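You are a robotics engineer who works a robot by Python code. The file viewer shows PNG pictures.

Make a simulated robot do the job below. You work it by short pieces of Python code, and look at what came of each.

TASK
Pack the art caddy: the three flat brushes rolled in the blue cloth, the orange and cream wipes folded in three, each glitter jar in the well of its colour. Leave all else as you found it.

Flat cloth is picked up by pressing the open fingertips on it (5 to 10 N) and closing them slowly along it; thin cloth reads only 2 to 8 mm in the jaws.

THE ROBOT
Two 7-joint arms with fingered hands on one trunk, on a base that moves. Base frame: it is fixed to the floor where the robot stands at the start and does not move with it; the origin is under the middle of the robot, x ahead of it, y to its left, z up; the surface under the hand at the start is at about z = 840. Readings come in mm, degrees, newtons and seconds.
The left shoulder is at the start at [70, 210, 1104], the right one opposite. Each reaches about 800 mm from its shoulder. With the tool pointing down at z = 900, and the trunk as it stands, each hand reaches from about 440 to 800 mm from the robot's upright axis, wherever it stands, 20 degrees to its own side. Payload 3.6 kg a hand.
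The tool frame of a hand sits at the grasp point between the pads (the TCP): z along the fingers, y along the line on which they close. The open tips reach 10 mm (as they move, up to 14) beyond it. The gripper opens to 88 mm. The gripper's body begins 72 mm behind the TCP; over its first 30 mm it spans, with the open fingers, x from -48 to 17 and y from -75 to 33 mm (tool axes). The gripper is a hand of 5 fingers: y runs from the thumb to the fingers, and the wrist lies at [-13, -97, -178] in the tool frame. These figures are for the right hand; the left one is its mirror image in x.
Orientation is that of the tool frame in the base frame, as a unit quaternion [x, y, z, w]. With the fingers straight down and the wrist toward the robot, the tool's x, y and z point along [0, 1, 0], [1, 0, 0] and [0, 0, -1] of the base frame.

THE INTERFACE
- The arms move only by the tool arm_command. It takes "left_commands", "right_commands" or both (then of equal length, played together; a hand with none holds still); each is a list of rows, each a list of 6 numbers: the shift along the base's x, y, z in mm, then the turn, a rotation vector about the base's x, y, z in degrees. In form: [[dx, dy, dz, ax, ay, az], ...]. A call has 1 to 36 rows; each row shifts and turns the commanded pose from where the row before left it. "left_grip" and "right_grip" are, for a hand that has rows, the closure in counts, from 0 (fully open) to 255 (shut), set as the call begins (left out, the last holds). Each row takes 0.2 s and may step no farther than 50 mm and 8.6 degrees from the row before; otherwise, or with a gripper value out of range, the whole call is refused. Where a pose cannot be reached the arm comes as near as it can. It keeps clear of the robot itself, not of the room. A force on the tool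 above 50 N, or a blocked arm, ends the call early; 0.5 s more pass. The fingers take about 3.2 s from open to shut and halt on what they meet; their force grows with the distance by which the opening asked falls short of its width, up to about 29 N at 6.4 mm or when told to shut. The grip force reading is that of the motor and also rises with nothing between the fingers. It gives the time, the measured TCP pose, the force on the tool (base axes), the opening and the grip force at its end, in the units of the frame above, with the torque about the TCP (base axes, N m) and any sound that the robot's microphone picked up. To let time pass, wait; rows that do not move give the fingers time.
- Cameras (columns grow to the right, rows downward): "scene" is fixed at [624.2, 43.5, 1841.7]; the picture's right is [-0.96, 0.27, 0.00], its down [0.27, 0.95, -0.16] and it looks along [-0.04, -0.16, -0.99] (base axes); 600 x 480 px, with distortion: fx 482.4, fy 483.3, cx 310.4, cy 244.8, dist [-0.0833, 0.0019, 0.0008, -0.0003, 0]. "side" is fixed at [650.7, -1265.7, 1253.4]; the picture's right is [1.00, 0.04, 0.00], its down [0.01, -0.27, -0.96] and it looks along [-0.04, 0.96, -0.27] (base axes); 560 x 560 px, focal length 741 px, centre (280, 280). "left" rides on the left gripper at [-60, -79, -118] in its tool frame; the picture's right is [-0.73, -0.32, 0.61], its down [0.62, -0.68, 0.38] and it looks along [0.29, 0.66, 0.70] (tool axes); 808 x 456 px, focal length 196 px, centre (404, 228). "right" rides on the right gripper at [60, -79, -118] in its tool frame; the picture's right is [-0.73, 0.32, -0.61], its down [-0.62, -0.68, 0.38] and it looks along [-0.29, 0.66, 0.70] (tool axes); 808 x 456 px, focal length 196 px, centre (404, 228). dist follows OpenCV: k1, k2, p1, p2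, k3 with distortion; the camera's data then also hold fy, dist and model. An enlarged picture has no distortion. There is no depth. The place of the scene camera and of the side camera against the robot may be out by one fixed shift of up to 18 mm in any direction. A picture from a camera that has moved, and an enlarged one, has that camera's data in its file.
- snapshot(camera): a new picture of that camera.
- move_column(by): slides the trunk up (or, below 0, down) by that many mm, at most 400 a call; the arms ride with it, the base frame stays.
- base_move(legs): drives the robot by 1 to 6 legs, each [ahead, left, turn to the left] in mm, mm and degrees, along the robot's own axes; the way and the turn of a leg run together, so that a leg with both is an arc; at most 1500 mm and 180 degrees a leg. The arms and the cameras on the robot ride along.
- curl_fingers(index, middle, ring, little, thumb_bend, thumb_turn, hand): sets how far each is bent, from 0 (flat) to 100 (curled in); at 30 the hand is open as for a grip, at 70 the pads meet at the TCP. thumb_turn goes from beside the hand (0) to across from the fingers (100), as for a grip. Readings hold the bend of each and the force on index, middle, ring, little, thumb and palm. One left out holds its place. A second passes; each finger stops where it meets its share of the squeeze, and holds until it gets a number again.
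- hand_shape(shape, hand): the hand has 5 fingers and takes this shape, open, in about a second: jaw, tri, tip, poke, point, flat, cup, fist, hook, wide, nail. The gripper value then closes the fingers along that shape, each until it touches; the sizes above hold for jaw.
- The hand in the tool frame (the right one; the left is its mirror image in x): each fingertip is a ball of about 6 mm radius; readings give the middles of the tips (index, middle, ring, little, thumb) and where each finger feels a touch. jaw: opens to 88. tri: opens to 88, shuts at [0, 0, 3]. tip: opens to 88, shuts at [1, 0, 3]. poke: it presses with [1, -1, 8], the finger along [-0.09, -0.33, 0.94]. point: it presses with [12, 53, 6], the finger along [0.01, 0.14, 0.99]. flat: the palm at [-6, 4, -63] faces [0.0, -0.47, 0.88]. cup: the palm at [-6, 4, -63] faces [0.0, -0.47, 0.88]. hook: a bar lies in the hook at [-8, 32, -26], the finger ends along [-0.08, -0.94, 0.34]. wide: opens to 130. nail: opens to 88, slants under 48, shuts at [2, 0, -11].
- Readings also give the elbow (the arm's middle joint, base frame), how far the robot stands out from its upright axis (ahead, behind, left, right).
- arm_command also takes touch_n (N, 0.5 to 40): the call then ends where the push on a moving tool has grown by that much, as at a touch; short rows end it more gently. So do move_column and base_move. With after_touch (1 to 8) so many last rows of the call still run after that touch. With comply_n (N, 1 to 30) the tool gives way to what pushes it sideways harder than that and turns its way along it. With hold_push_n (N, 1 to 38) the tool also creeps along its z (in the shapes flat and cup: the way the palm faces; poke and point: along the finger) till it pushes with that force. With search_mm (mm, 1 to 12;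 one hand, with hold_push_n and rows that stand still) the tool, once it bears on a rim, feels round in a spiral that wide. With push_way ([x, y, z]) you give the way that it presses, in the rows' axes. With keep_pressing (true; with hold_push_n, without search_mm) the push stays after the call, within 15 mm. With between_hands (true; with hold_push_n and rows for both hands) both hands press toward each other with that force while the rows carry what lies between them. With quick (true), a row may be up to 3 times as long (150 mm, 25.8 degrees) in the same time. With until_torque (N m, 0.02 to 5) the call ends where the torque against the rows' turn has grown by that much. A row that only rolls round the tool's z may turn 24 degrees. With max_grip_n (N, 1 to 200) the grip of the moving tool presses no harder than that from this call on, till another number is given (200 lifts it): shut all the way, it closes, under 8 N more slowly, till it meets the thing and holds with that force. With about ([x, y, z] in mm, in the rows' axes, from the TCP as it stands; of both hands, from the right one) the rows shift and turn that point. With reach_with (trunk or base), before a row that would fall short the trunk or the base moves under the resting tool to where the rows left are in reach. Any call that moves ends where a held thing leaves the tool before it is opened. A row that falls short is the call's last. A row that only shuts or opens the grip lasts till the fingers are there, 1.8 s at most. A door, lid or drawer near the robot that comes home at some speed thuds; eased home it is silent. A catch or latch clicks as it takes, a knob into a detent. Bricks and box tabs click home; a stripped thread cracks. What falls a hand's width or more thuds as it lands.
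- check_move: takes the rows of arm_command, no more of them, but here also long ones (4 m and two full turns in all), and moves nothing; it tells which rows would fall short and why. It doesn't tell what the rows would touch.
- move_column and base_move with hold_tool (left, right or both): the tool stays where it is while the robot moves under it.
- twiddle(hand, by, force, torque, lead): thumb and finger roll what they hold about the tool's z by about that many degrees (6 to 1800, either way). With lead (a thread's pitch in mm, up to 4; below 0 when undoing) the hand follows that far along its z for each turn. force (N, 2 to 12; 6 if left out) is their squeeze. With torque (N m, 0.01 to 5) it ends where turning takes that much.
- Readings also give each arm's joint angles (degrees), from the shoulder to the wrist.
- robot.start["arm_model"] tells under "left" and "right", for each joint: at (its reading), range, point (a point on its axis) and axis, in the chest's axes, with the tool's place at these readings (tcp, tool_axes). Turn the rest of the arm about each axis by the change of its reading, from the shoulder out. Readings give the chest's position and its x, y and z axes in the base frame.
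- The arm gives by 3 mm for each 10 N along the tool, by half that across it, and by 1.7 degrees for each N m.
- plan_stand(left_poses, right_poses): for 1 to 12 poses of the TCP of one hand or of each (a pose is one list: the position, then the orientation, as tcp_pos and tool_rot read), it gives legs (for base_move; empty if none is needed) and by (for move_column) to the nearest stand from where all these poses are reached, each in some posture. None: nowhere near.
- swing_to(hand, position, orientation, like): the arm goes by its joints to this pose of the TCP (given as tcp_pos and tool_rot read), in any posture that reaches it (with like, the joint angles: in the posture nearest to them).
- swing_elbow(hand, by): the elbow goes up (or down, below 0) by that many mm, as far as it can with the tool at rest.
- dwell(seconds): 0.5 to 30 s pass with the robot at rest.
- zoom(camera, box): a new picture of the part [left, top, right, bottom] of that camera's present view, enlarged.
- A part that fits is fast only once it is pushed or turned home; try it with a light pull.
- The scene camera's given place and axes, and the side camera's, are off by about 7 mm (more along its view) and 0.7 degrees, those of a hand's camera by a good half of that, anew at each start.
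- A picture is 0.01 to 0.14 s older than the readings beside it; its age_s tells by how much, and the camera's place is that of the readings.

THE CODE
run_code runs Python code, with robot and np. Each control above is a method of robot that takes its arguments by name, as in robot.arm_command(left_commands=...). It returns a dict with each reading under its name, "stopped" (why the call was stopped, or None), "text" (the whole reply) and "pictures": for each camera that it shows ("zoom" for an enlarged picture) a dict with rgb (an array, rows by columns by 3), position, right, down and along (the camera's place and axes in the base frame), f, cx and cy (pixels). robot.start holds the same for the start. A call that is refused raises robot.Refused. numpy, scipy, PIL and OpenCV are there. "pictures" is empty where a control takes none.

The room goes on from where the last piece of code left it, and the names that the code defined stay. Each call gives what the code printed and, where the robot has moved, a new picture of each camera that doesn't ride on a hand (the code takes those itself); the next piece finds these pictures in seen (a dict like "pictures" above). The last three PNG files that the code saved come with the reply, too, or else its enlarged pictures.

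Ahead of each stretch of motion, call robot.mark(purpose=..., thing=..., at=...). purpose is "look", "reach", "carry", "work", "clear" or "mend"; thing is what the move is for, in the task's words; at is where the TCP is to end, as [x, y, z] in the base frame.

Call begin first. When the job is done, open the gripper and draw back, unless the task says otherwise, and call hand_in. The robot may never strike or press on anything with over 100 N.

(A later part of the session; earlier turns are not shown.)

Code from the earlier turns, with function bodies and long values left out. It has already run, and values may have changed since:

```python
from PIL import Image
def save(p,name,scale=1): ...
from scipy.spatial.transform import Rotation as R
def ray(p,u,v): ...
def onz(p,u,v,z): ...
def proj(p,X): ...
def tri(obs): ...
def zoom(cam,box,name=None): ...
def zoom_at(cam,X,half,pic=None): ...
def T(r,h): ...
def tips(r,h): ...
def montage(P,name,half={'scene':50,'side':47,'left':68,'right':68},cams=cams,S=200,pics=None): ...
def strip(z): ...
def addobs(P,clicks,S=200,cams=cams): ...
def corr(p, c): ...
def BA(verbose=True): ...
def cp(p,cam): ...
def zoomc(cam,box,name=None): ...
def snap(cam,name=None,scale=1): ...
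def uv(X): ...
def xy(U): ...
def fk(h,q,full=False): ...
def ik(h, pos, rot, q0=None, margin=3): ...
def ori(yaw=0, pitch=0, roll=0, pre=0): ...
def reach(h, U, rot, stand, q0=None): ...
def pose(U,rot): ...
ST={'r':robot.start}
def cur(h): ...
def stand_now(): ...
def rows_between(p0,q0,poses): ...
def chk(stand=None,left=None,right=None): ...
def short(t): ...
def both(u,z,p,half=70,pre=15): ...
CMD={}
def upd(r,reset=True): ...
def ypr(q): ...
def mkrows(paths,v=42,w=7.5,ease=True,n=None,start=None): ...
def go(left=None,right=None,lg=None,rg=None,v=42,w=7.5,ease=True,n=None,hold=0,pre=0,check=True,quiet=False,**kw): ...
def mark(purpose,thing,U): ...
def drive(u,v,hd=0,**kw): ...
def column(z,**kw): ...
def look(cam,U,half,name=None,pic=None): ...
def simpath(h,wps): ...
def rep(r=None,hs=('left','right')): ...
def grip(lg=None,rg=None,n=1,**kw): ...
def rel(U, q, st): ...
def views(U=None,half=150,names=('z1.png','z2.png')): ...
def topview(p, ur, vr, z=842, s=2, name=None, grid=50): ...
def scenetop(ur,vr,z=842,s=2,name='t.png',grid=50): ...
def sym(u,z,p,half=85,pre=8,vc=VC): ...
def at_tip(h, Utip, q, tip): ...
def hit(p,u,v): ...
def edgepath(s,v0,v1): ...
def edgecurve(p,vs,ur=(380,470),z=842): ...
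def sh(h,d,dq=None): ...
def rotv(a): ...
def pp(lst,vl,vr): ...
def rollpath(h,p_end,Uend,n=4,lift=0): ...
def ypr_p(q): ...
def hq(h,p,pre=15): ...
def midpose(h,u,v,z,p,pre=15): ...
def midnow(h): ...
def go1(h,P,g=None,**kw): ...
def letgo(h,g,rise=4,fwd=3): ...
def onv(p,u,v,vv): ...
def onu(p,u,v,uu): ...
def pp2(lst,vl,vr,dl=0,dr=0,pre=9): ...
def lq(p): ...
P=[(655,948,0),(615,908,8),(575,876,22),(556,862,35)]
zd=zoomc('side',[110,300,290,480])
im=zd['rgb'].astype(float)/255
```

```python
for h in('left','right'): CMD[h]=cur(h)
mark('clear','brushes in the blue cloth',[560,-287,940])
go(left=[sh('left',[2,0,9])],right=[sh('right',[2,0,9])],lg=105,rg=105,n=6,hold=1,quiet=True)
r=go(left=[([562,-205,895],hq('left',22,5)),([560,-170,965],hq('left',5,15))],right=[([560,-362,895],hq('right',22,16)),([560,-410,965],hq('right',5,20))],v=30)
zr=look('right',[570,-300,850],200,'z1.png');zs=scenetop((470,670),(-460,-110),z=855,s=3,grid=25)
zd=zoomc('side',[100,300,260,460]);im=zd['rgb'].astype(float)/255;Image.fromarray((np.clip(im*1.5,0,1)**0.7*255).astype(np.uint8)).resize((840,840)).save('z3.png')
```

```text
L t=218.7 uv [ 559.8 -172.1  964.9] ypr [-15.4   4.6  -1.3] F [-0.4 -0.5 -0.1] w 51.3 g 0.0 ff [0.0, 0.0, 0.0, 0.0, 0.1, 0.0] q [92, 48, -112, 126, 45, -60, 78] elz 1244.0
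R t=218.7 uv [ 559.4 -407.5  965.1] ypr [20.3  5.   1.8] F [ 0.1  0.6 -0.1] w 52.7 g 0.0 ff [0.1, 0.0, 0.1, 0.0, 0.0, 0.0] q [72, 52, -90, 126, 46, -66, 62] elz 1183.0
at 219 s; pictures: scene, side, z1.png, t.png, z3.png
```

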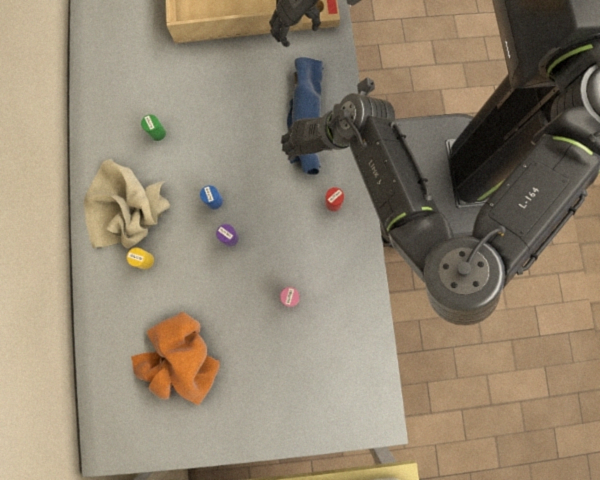

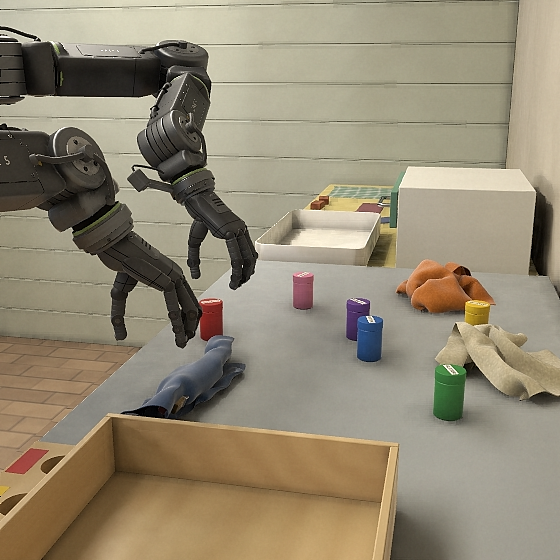

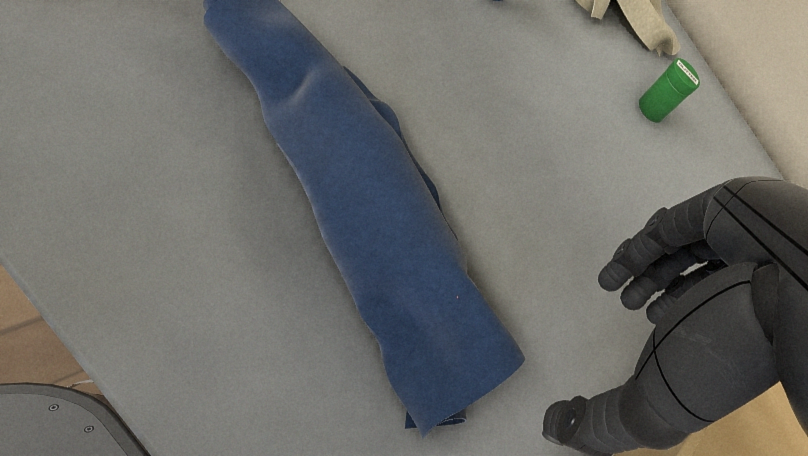

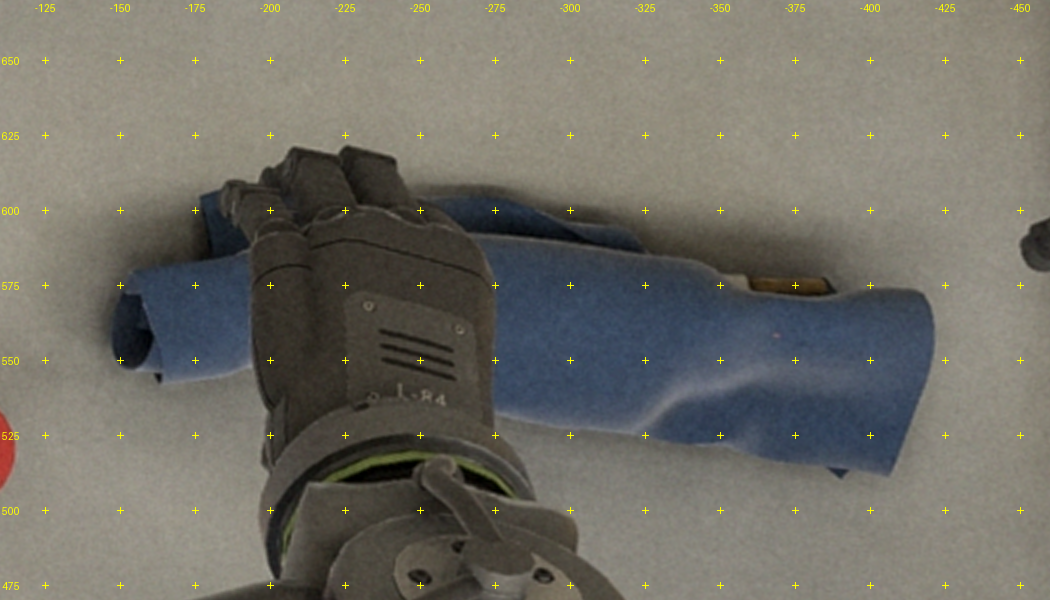

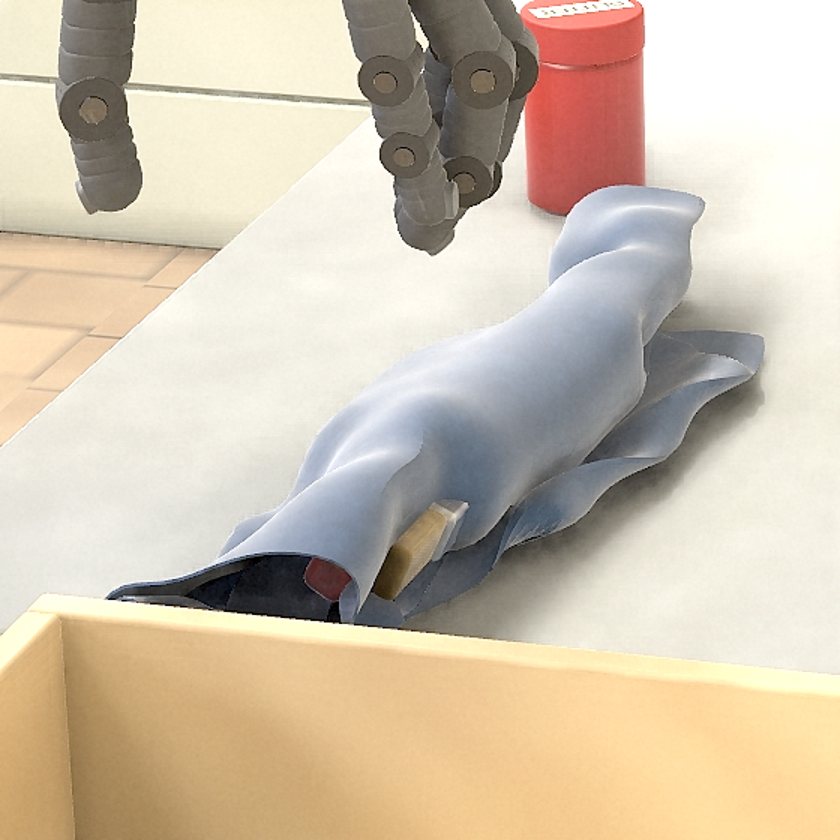

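```python
zl=look('left',[560,-280,860],200,'z1.png')
for px in [(430,345),(330,425),(520,315),(420,400)]:
    print([onv(zd,px[0]/1.5,px[1]/1.5,vv) for vv in(-270,-300,-330)])
zs=zoomc('scene',[270,45,360,185]);im=zs['rgb'].astype(float)/255;Image.fromarray((np.clip(im*1.6,0,1)**0.7*255).astype(np.uint8)).save('z2.png')
```

```text
[array([ 542.7, -270. ,  871.4]), array([ 554. , -300. ,  884.4]), array([ 565.4, -330. ,  897.5])]
[array([ 514.9, -270. ,  847. ]), array([ 527.2, -300. ,  860.9]), array([ 539.5, -330. ,  874.8])]
[array([ 566.8, -270. ,  881.6]), array([ 577.3, -300. ,  894.3]), array([ 587.8, -330. ,  907. ])]
[array([ 539.4, -270. ,  856.1]), array([ 550.9, -300. ,  869.7]), array([ 562.3, -330. ,  883.3])]
at 219 s; pictures: z1.png, z2.png
```

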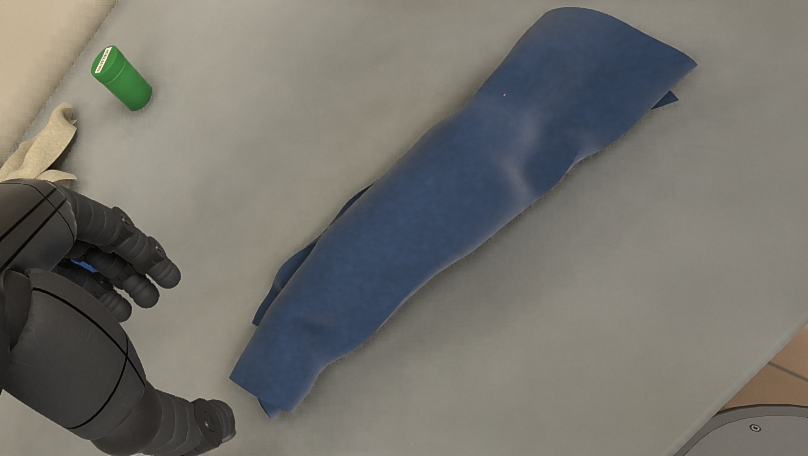

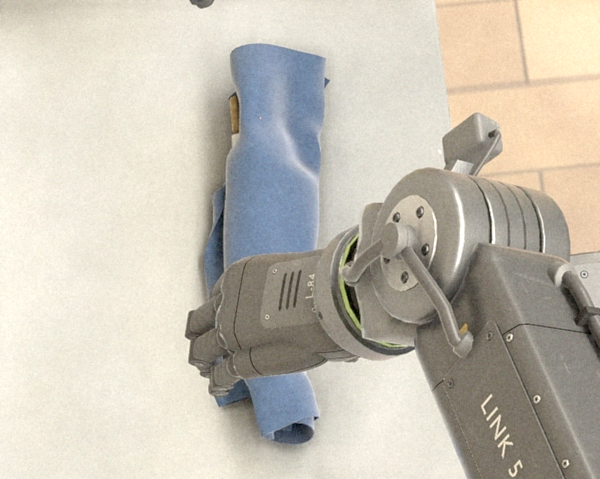

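```python
mark('mend','blue cloth',[545,-295,868])
for h in('left','right'): CMD[h]=cur(h)
go(left=[([575,-120,970],hq('left',2,15)),([600,-80,975],hq('left',0,15)),([602,-78,975],hq('left',0,15))],right=[([548,-330,935],hq('right',-8,10)),midpose('right',544,-292,890,-15,0),midpose('right',544,-290,868,-15,0)],rg=135,v=28,quiet=True)
r=grip(rg=255,max_grip_n=8)
print(ST['r']['right_fingertips'])
r=go1('right',[sh('right',[4,0,25]),sh('right',[15,-3,60])],v=14)
zl=look('left',[570,-290,870],200,'z1.png');zr=look('right',[570,-290,870],300,'z2.png')
zd=zoomc('side',[100,290,270,460]);im=zd['rgb'].astype(float)/255;Image.fromarray((np.clip(im*1.4,0,1)**0.7*255).astype(np.uint8)).resize((840,840)).save('z3.png')
```

```text
>> left_mean force [-0.52, -0.2, -0.2]
  >> right_mean force [0.39, -0.47, 3.56]
R t=224.8 uv [ 543.4 -290.2  871.3] ypr [ -0.  -15.   -0.1] F [ 1.  -0.8  3.2] w 3.1 g 8.0 ff [0.0, 0.1, 0.1, 0.0, 0.0, 0.1] q [93, -2, -142, 114, 26, -81, 146] elz 1243.0
[[4.8, 7.6, 4.3], [-9.9, 3.1, 3.4], [-23.0, -1.5, 0.0], [-35.9, 1.5, -9.6], [0.8, -7.5, 0.7]]
R t=226.8 uv [ 558.2 -292.8  929.8] ypr [  0.1 -14.9  -0.1] F [-0.1 -0.2 -1. ] w 2.7 g 7.9 ff [0.1, 0.0, 0.0, 0.1, 0.0, 0.1] q [103, 2, -137, 120, 31, -79, 142] elz 1294.0
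at 227 s; pictures: scene, side, z1.png, z2.png, z3.png
```

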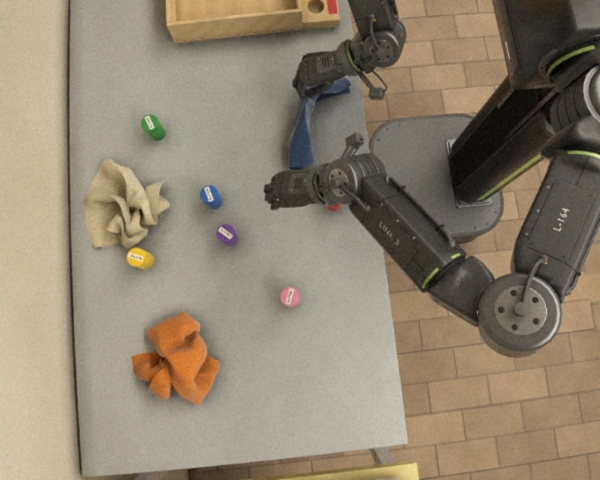

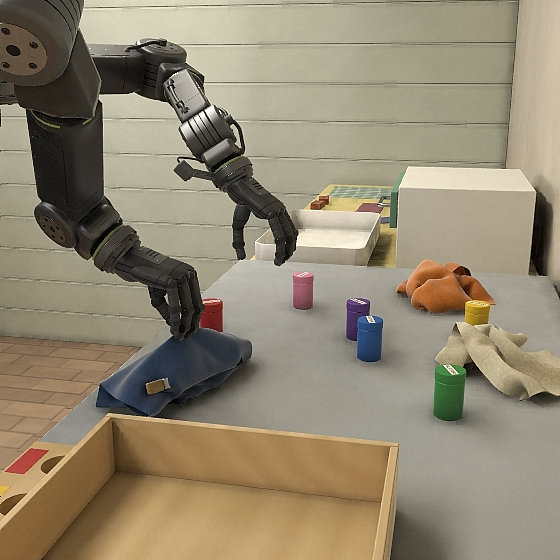

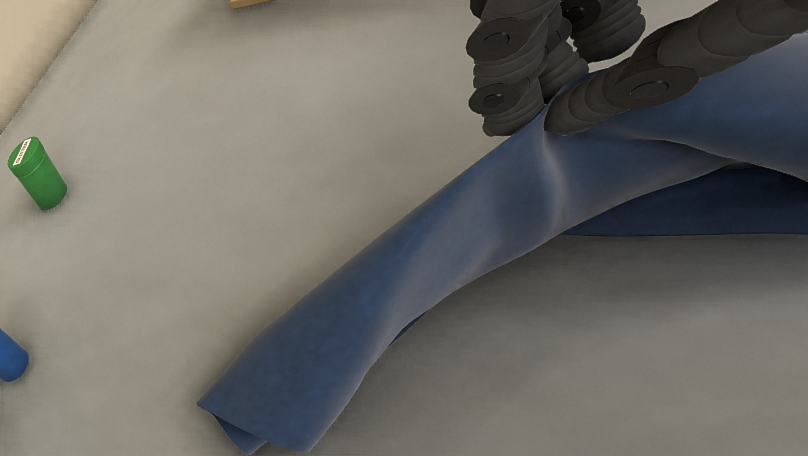

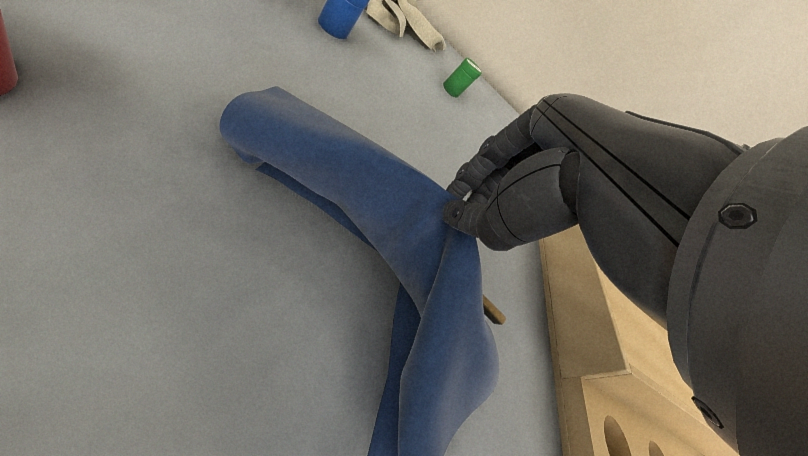

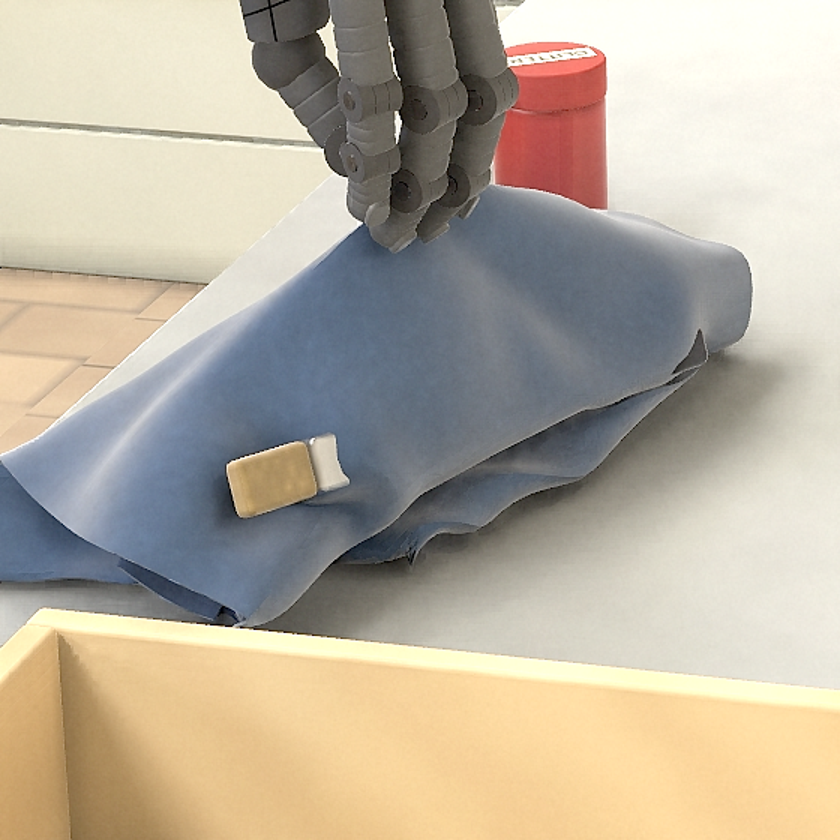

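```python
r=go(right=[([640,-303,945],ori(8,-15)),([725,-310,975],ori(15,-18)),([750,-312,1020],ori(18,-22))],left=[([610,-85,985],hq('left',-3,18)),([625,-90,1000],hq('left',-6,22)),([640,-95,1010],hq('left',-10,25))],v=28)
zl=look('left',[740,-290,900],260,'z1.png');zr=look('right',[740,-290,900],300,'z2.png')
zd=zoomc('side',[220,230,450,460]);im=zd['rgb'].astype(float)/255;Image.fromarray((np.clip(im*1.4,0,1)**0.7*255).astype(np.uint8)).resize((840,840)).save('z3.png')
```

```text
L t=229.9 uv [ 639.7  -95.8 1010.1] ypr [-25.2  -8.7   4.1] F [-0.6 -0.  -0.5] w 51.3 g 0.1 ff [0.0, 0.1, 0.1, 0.0, 0.0, 0.0] q [97, 61, -113, 119, 44, -42, 54] elz 1257.0
R t=229.9 uv [ 750.2 -312.1 1019.6] ypr [ 18.2 -22.   -0.2] F [-0.1 -0.1 -1.3] w 2.7 g 8.0 ff [0.0, 0.1, 0.1, 0.0, 0.0, 0.0] q [103, 21, -126, 94, 24, -40, 103] elz 1296.0
at 231 s; pictures: scene, side, z1.png, z2.png, z3.png
```

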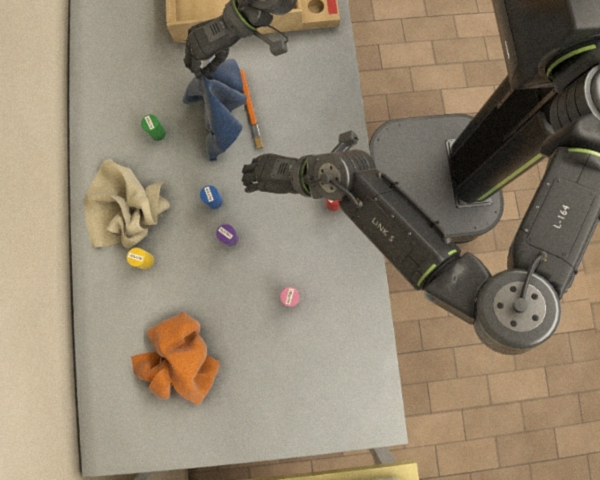

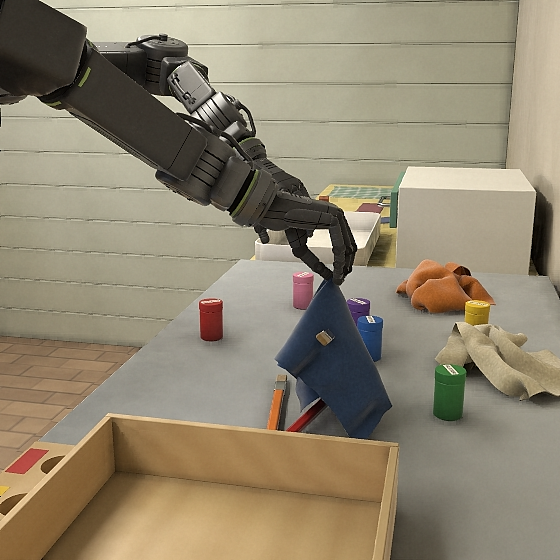

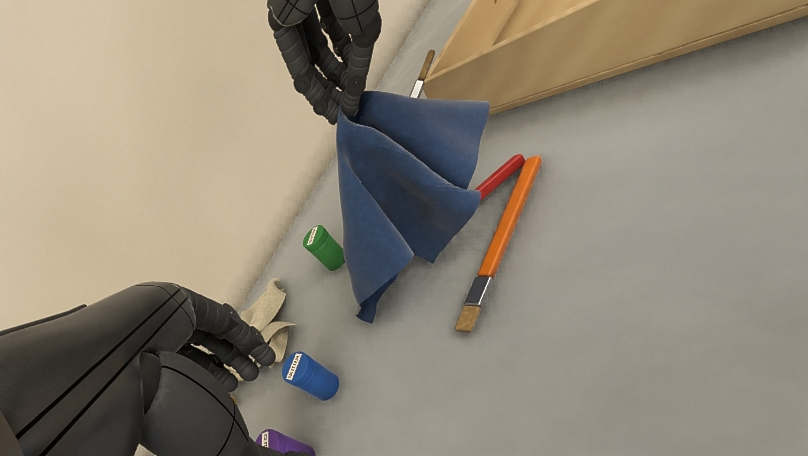

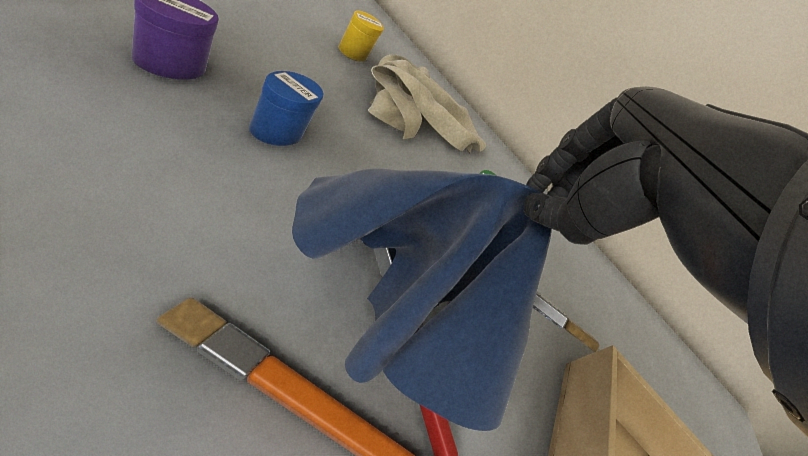

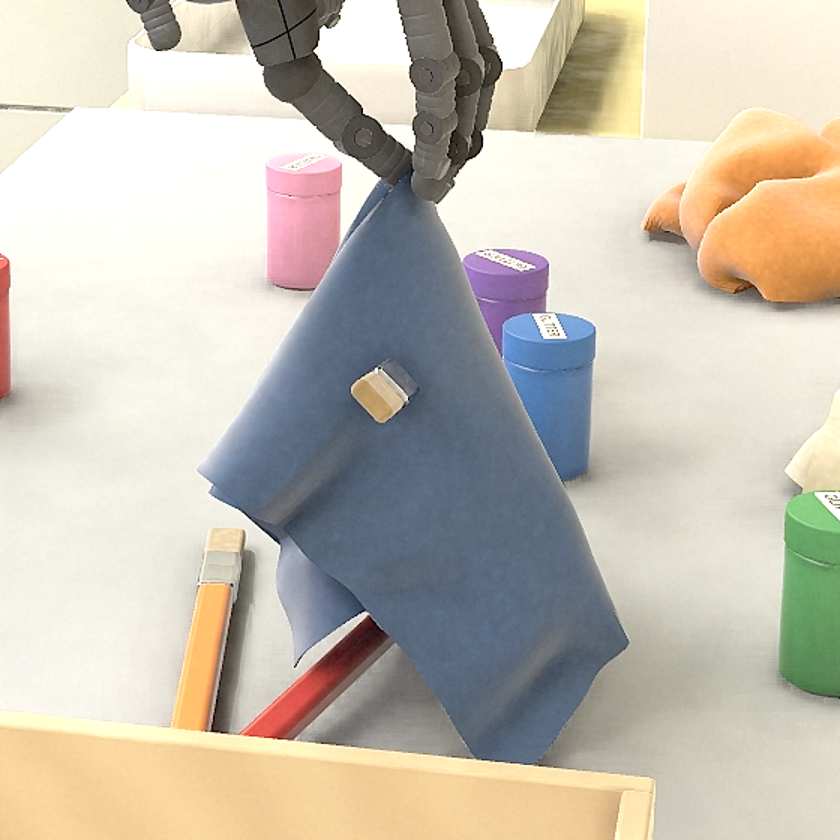

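```python
r=go(right=[([752,-312,1070],ori(20,-32)),([750,-312,1115],ori(22,-42))],v=16)
def enh(p,name,g=1.4,ga=0.7,size=None):
    im=p['rgb'].astype(float)/255;I=Image.fromarray((np.clip(im*g,0,1)**ga*255).astype(np.uint8))
    if size: I=I.resize((int(I.width*size),int(I.height*size)),Image.BICUBIC)
    I.save(name)
zl=look('left',[740,-300,980],220);enh(zl,'z1.png');zr=look('right',[740,-300,960],260);enh(zr,'z2.png')
zd=zoomc('side',[200,170,480,450]);enh(zd,'z3.png',size=1.5)
```

```text
R t=233.5 uv [ 750.2 -312.3 1114.2] ypr [ 22.  -42.   -0.2] F [ 0.1 -0.4 -1.8] w 2.4 g 8.3 ff [0.0, 0.0, 0.0, 0.0, 0.0, 0.1] q [102, 32, -117, 104, -1, -47, 110] elz 1291.0
at 235 s; pictures: scene, side, z1.png, z2.png, z3.png
```

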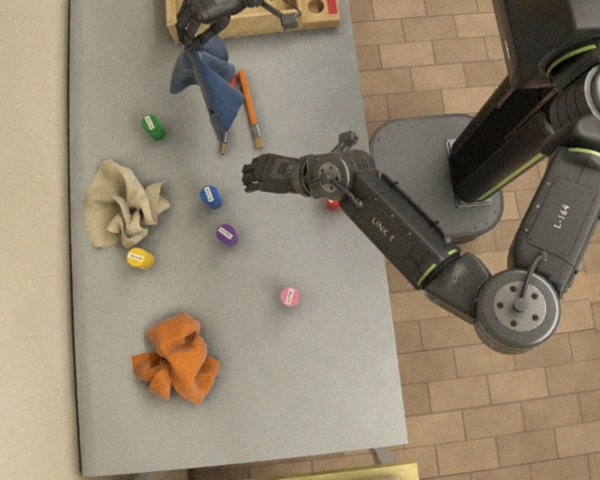

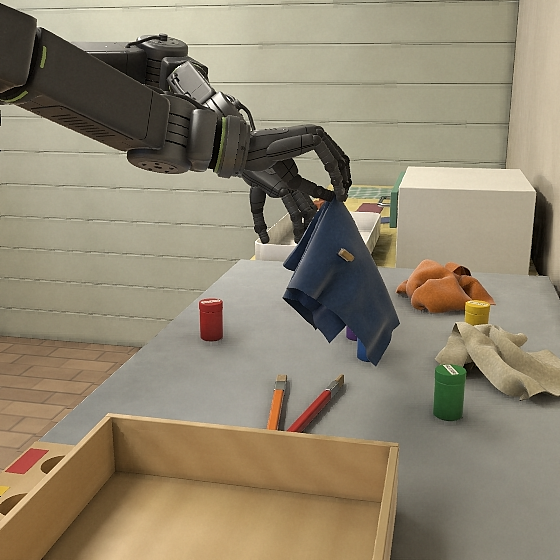

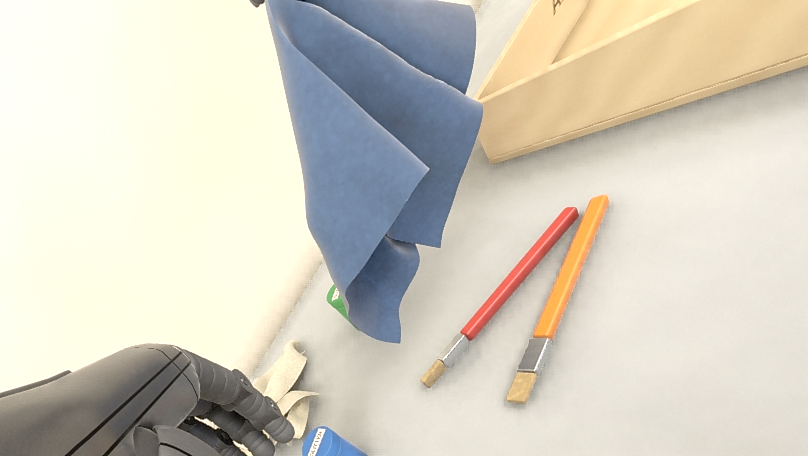

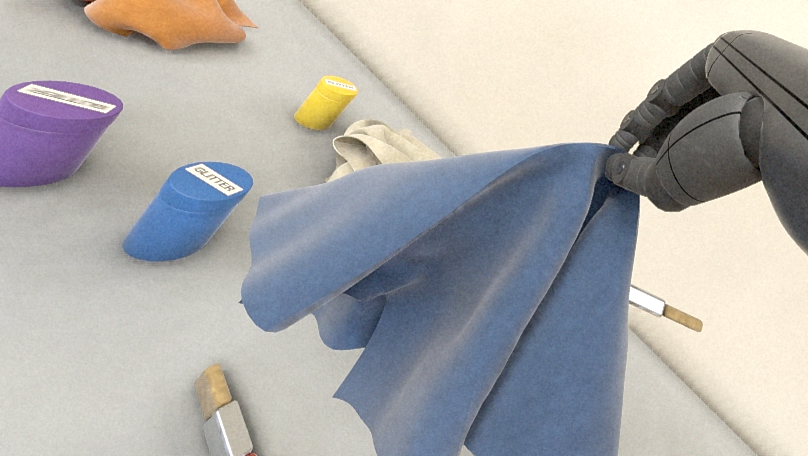

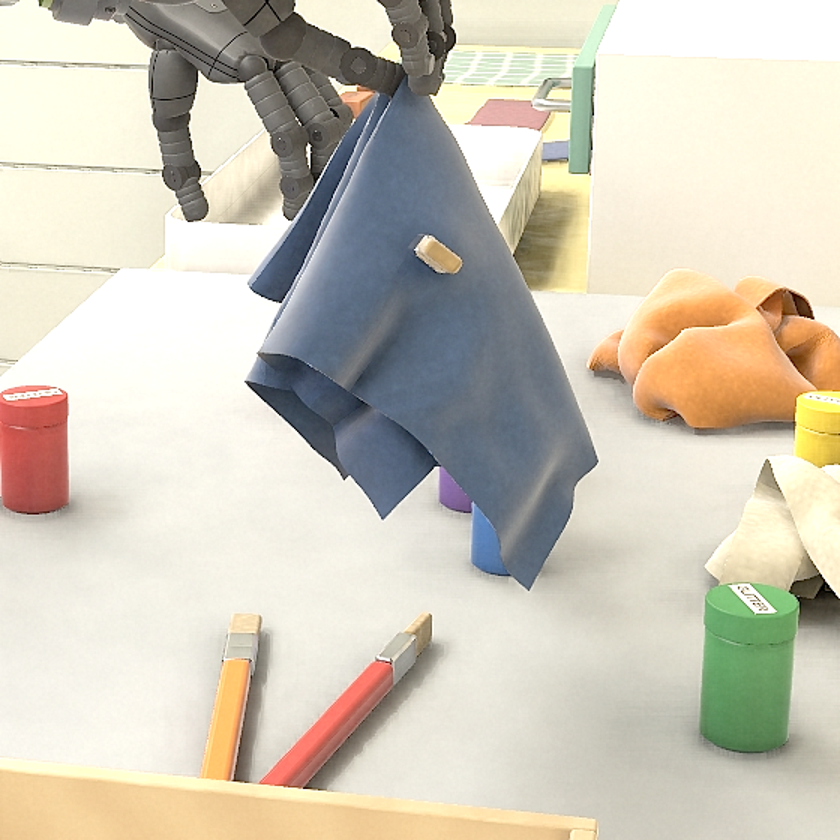

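```python
zs=zoomc('scene',[150,10,290,165]);enh(zs,'z1.png',size=1.5)
tip=tri([(zr,703,326),(zd,449/1.5,263/1.5)]);fer=tri([(zr,664,309),(zd,428/1.5,247/1.5)]);pi=tri([(zr,630,293),(zd,418/1.5,241/1.5)])
for x in(tip,fer,pi): print(uv(x[0]),x[1])
print('corners',[ (uv(x[0]),np.round(x[1],1)) for x in [tri([(zr,334,397),(zd,385/1.5,518/1.5),(zl,441,247)])]])
zr2=look('right',[700,-230,1000],90);enh(zr2,'z2.png')
```

```text
[ 779.1 -412.2 1066.3] [0.4520573487871068, 0.4520573487871449]
[ 767.7 -384.3 1063.8] [0.4872988732904724, 0.48729887329026483]
[ 761.  -363.  1060.4] [0.6971645358588978, 0.6971645358584915]
corners [(array([ 735.5, -290.6,  929.1]), array([6.1, 5.2, 6.6]))]
at 235 s; pictures: z1.png, z2.png
```

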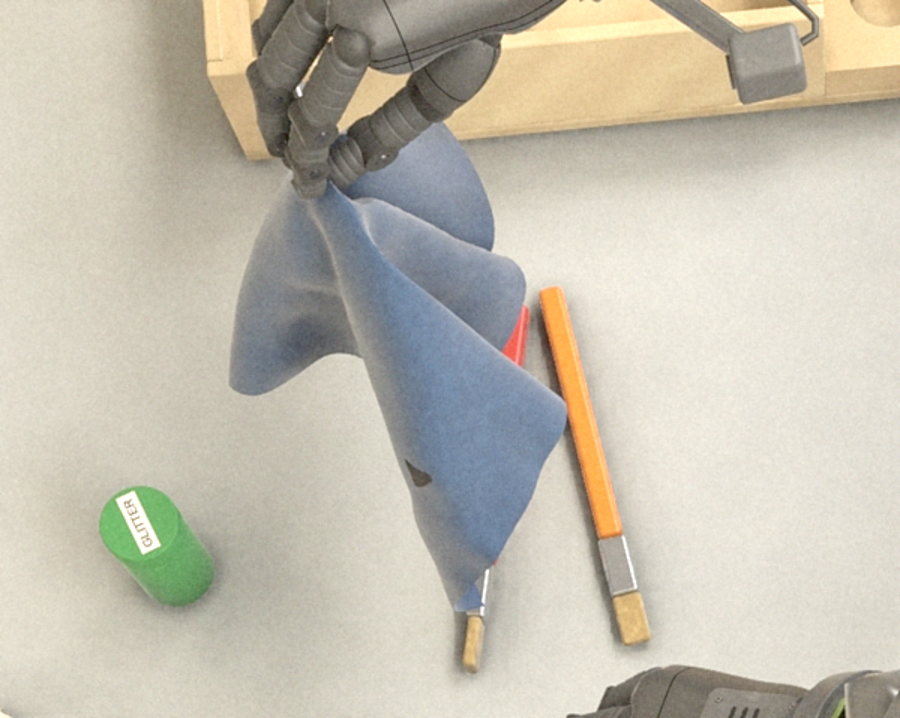

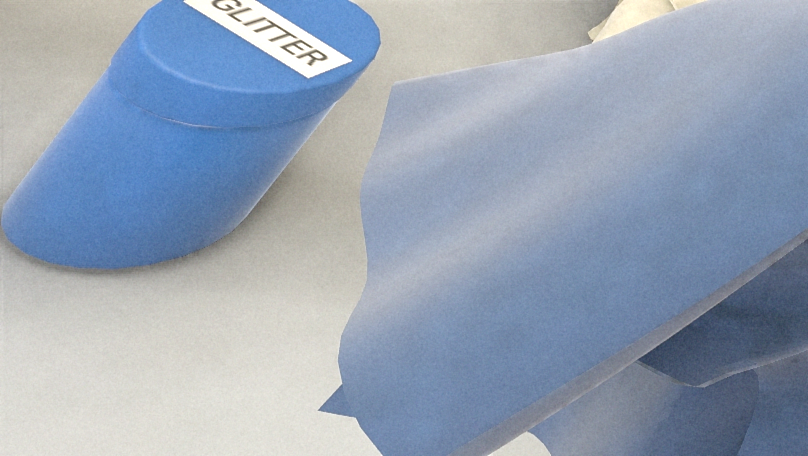

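```python
print(cur('left'),cur('right'))
```

```text
(array([ 639.7,  -95.9, 1010.3]), Rotation.from_matrix(array([[ 0.6,  0.8,  0.2],
                            [ 0.8, -0.6, -0. ],
                            [ 0.1,  0.2, -1. ]]))) (array([ 750.2, -312.3, 1114.2]), Rotation.from_matrix(array([[-0.2,  0.7,  0.7],
                            [ 1. ,  0.2,  0.1],
                            [-0. ,  0.7, -0.7]])))
at 235 s; pictures: none, as the robot has not moved
```

```python
a=snap('scene','s1.png',2); b=look('side',[750,-312,1000],130,'s2.png'); c=snap('left','s3.png',1)
```

```text
at 235 s; pictures: s1.png, s2.png, s3.png
```

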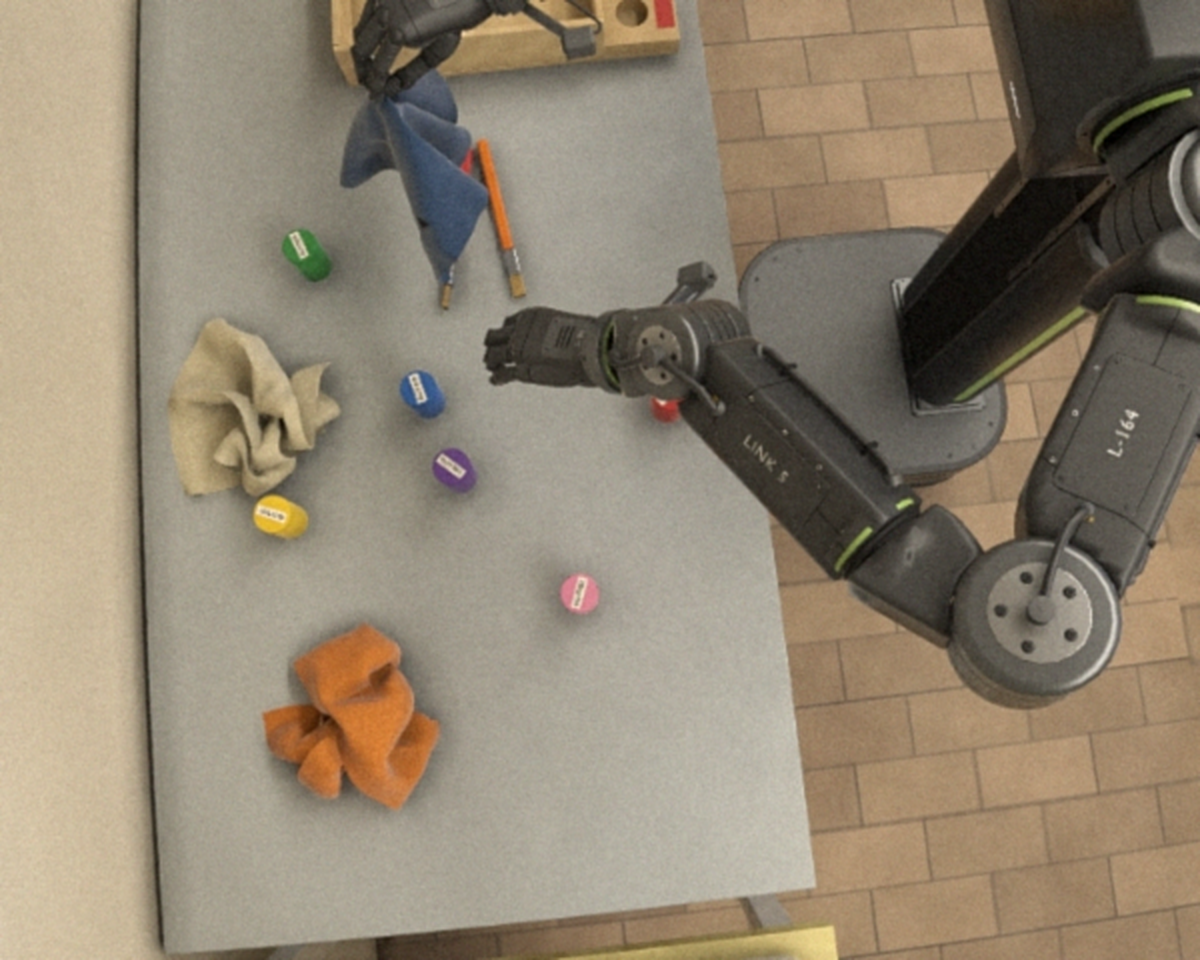

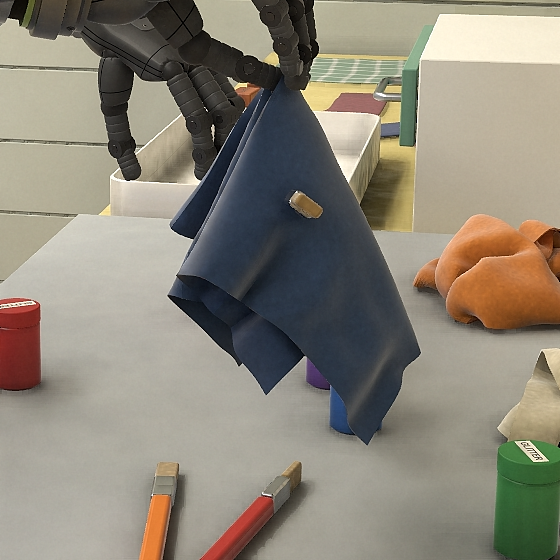

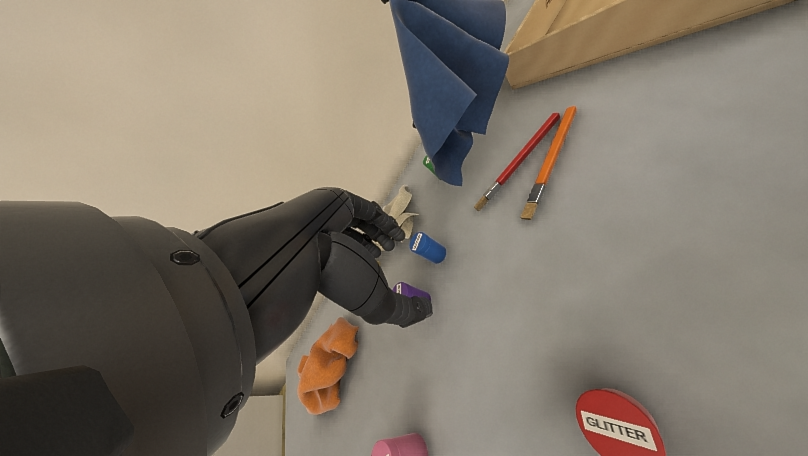

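```python
a=zoomc('scene',[160,20,270,150],'s1.png'); c=zoomc('left',[360,0,540,200],'s2.png'); d=snap('right','s3.png',1)
print(a['rgb'].shape,c['rgb'].shape)
```

```text
(479, 600, 3) (456, 808, 3)
at 235 s; pictures: s1.png, s2.png, s3.png
```

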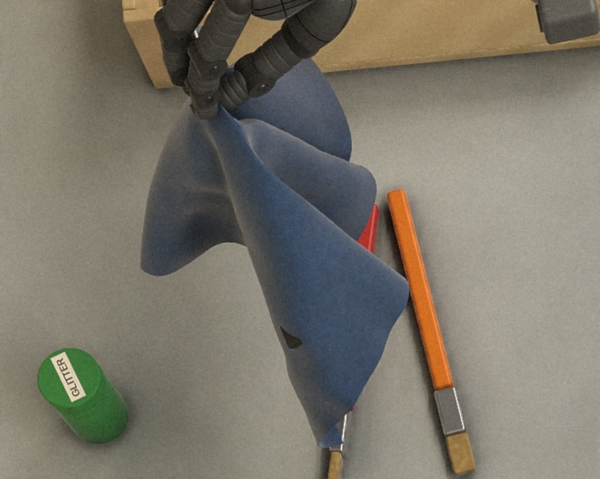

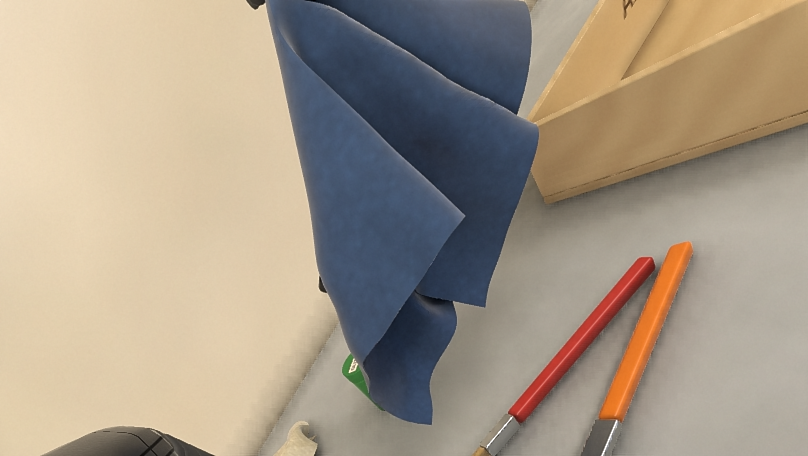

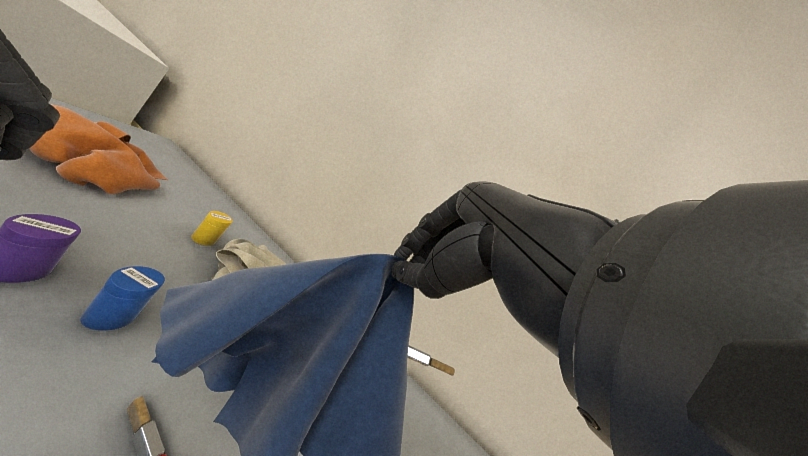

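```python
X,e=tri([(a,296,345),(c,323,289)]); print(uv(X),e)
sd=look('side',[770,-390,1065],45,'s1.png')
rr=zoomc('right',[380,310,480,400],'s2.png')
print(stand_now()); rep()
print(ST['r'].keys())
```

```text
[ 734.4 -227.1 1026.7] [0.4186556822756431, 0.4186556822757042]
[ 111.2 -291.7    0.1 1246.7]
L t=233.5 uv [ 639.7  -95.9 1010.3] ypr [-25.2  -8.7   4.1] F [-0.6 -0.1 -0.4] w 51.3 g 0.1 ff [0.0, 0.1, 0.0, 0.1, 0.1, 0.0] q [97, 61, -113, 119, 44, -42, 54] elz 1257.0
R t=233.5 uv [ 750.2 -312.3 1114.2] ypr [ 22.  -42.   -0.2] F [ 0.1 -0.4 -1.8] w 2.4 g 8.3 ff [0.0, 0.0, 0.0, 0.0, 0.0, 0.1] q [102, 32, -117, 104, -1, -47, 110] elz 1291.0
dict_keys(['stopped', 'text', 'time_s', 'left_tcp_pos', 'left_tool_rot', 'left_contact_force', 'left_wrist_torque', 'left_gripper_width', 'left_grasp_force', 'left_shape', 'left_bend', 'left_finger forces', 'left_fingertips', 'left_joint angles', 'left_elbow', 'right_tcp_pos', 'right_tool_rot', 'right_contact_force', 'right_wrist_torque', 'right_gripper_width', 'right_grasp_force', 'right_shape', 'right_bend', 'right_finger forces', 'right_fingertips', 'right_joint angles', 'right_elbow', 'trunk travel left (down, up)', 'robot x, y, heading', 'stands out', 'chest position', 'chest axes', 'pictures', 'arm_model', "left joints allow a turn about the tool's z of", "right joints allow a turn about the tool's z of", 'right_touch', 'stopped in row 7 (right hand)', 'left_mean force', 'left_touch', 'right_mean force'])
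at 235 s; pictures: s1.png, s2.png
```

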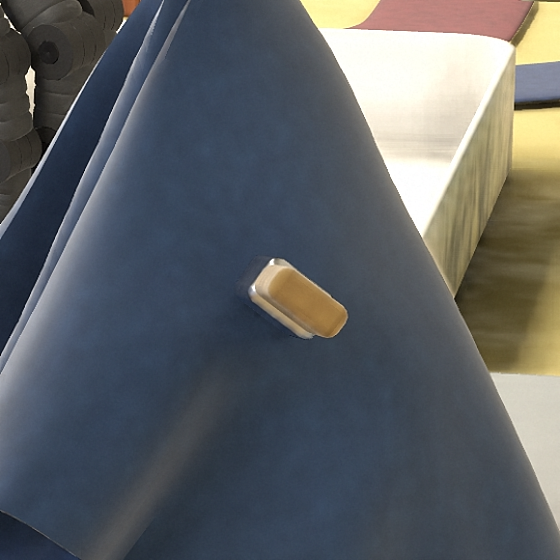

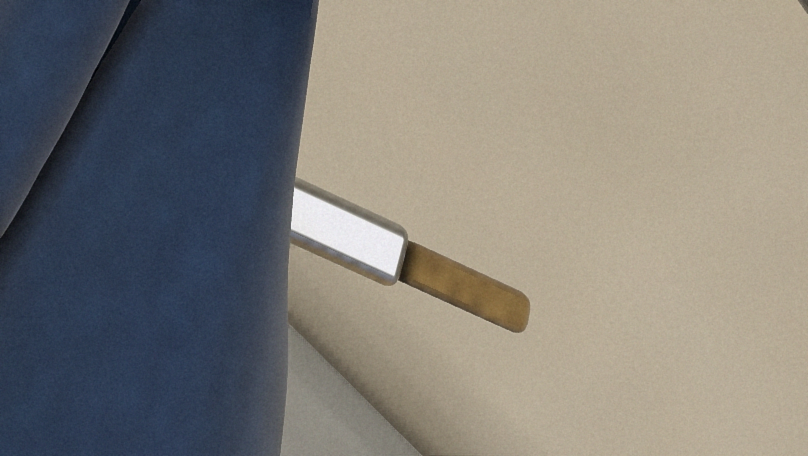

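```python
UR,qR=cur('right')
Btip=np.array([779,-412,1066.]);Bj=np.array([768,-384,1064.]);Bh=np.array([734.4,-227,1027.])
def rz(a): return R.from_euler('z',a,degrees=True)
for dy in (65,75,85,100):
  for pos in ([640,-330,1114],[580,-330,1114]):
    pos=np.array(pos,float)
    J=pos+rz(dy).apply(Bj-UR); az=-73+dy
    t1=chk(right=[(pos,rz(dy)*qR)])
    out=[]
    for p in (-20,-45):
        ql=ori(az-90,p)
        t2=chk(left=[(J+[40,60,30],ql),(J,ql),(J+[80,0,0],ql)])
        out.append(short(t2))
    print(dy,pos,J,az,'R:',short(t1),'L:',out)
print(robot.start['arm_model']['left'])
```

```text
65 [ 640. -330. 1114.] [ 712.5 -344.1 1063.8] -8 R: every row is in reach L: ['left hand would fall short: row 1, 3 (row 1: joint 6 at its end (1 is at the shoulder); short by 8.0 mm and 2.0 degrees; no clear posture reaches the last pose from here;', 'left hand would fall short: row 1, 2, 3 (row 1: joint 5, 6 at its end (1 is at the shoulder); short by 14.0 mm and 5.0 degrees; no clear posture reaches the last pose fro']
65 [ 580. -330. 1114.] [ 652.5 -344.1 1063.8] -8 R: every row is in reach L: ['every row is in reach', 'left hand would fall short: row 3 (row 3: joint 5, 6 at its end (1 is at the shoulder); short by 9.0 mm and 0.0 degrees; the last pose is in reach with the trunk moved by']
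75 [ 640. -330. 1114.] [ 713.9 -331.3 1063.8] 2 R: every row is in reach L: ['left hand would fall short: row 3 (row 3: the arm is stretched; short by 30.0 mm and 0.0 degrees; no clear posture reaches the last pose from here; it does with the base ', 'left hand would fall short: row 3 (row 3: the arm is stretched; short by 35.0 mm and 0.0 degrees; no clear posture reaches the last pose from here; it does with the base ']
75 [ 580. -330. 1114.] [ 653.9 -331.3 1063.8] 2 R: every row is in reach L: ['every row is in reach', 'every row is in reach']
85 [ 640. -330. 1114.] [ 713.  -318.5 1063.8] 12 R: every row is in reach L: ['every row is in reach', 'every row is in reach']
85 [ 580. -330. 1114.] [ 653.  -318.5 1063.8] 12 R: every row is in reach L: ['every row is in reach', 'every row is in reach']
100 [ 640. -330. 1114.] [ 707.5 -300.  1063.8] 27 R: right hand would fall short: row 1 (row 1: joint 6 at its end (1 is at the shoulder); short by 12.0 mm and 11.0 degrees; no clear posture reaches the last pose from here; L: ['every row is in reach', 'every row is in reach']
100 [ 580. -330. 1114.] [ 647.5 -300.  1063.8] 27 R: every row is in reach L: ['every row is in reach', 'every row is in reach']
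{'at': [120.2, 31.82, -110.27, 99.2, 79.79, -67.53, 70.48], 'range': [[-66.0, 170.0], [-23.0, 147.0], [-147.0, 147.0], [2.0, 144.0], [-164.0, 164.0], [-81.0, 81.0], [-172.0, 172.0]], 'point': [[67.4, 143.4, 0.2], [67.4, 211.3, 0.1], [134.9, 259.9, 39.6], [309.9, 350.0, 130.2], [378.3, 280.2, 131.4], [472.7, 107.7, 108.3], [505.9, 107.6, 64.5]], 'axis': [[0.0, -1.0, 0.0009], [-0.505, 0.0008, 0.8631], [-0.7334, -0.5277, -0.4286], [0.316, 0.2936, -0.9022], [-0.4769, 0.8712, 0.1165], [-0.7512, -0.3351, -0.5687], [-0.604, 0.0016, 0.797]], 'slides': [False, False, False, False, False, False, False], 'tcp': [570.1, 94.8, -69.2], 'tool_axes': [[0.0001, 1.0, -0.0019], [1.0, -0.0001, 0.0028], [0.0028, -0.0019, -1.0]]}
at 235 s; pictures: scene, side
```

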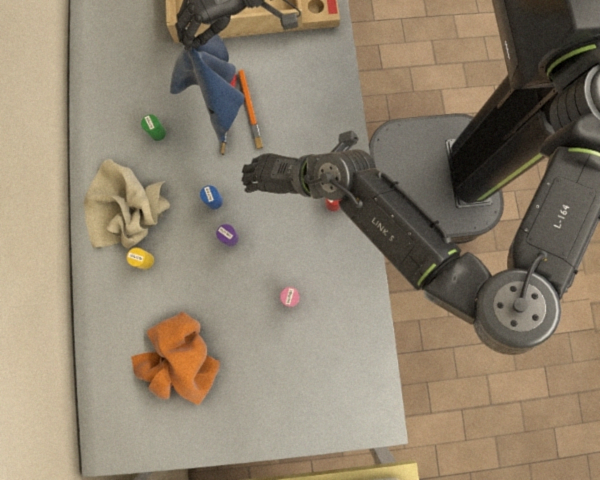

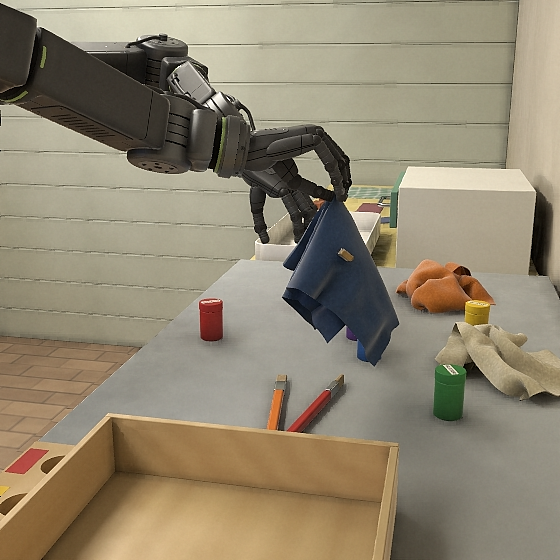

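```python
pos=np.array([590,-335,1114.]);dy=90
J=pos+rz(dy).apply(Bj-UR); print(J)
ql=ori(-73,-40)
Lpre=J+rz(17).apply([70,25,25])
mark('mend','black flat brush stuck in the blue cloth',Lpre)
for h in('left','right'): CMD[h]=cur(h)
r=go(left=[([720,-170,1065],ori(-50,-25)),(Lpre,ql)],right=[((UR+pos)/2,rz(45)*qR),(pos,rz(dy)*qR)],lg=165,v=30,w=6,hold=2)
a=look('scene',J,60,'s1.png'); b=look('side',J,110,'s2.png'); c=look('left',J,130,'s3.png')
```

```text
[ 661.7 -317.2 1063.8]
  >> left_mean force [0.14, -0.37, -0.03]
  >> right_mean force [1.61, 0.78, 0.01]
L t=240.0 uv [ 721.8 -272.5 1088.8] ypr [-72.7 -40.1  -0. ] F [ 0.1 -0.5 -0.2] w 28.9 g 0.1 ff [0.1, 0.0, 0.0, 0.1, 0.1, 0.0] q [69, 35, -71, 78, 137, -36, -68] elz 1161.0
R t=240.0 uv [ 589.9 -334.7 1114.4] ypr [112.  -42.2  -0.4] F [ 1.5  1.2 -0.1] w 2.4 g 8.1 ff [0.1, 0.0, 0.1, 0.0, 0.0, 0.0] q [78, 40, -82, 81, -20, 71, 92] elz 1197.0
at 240 s; pictures: scene, side, s1.png, s2.png, s3.png
```

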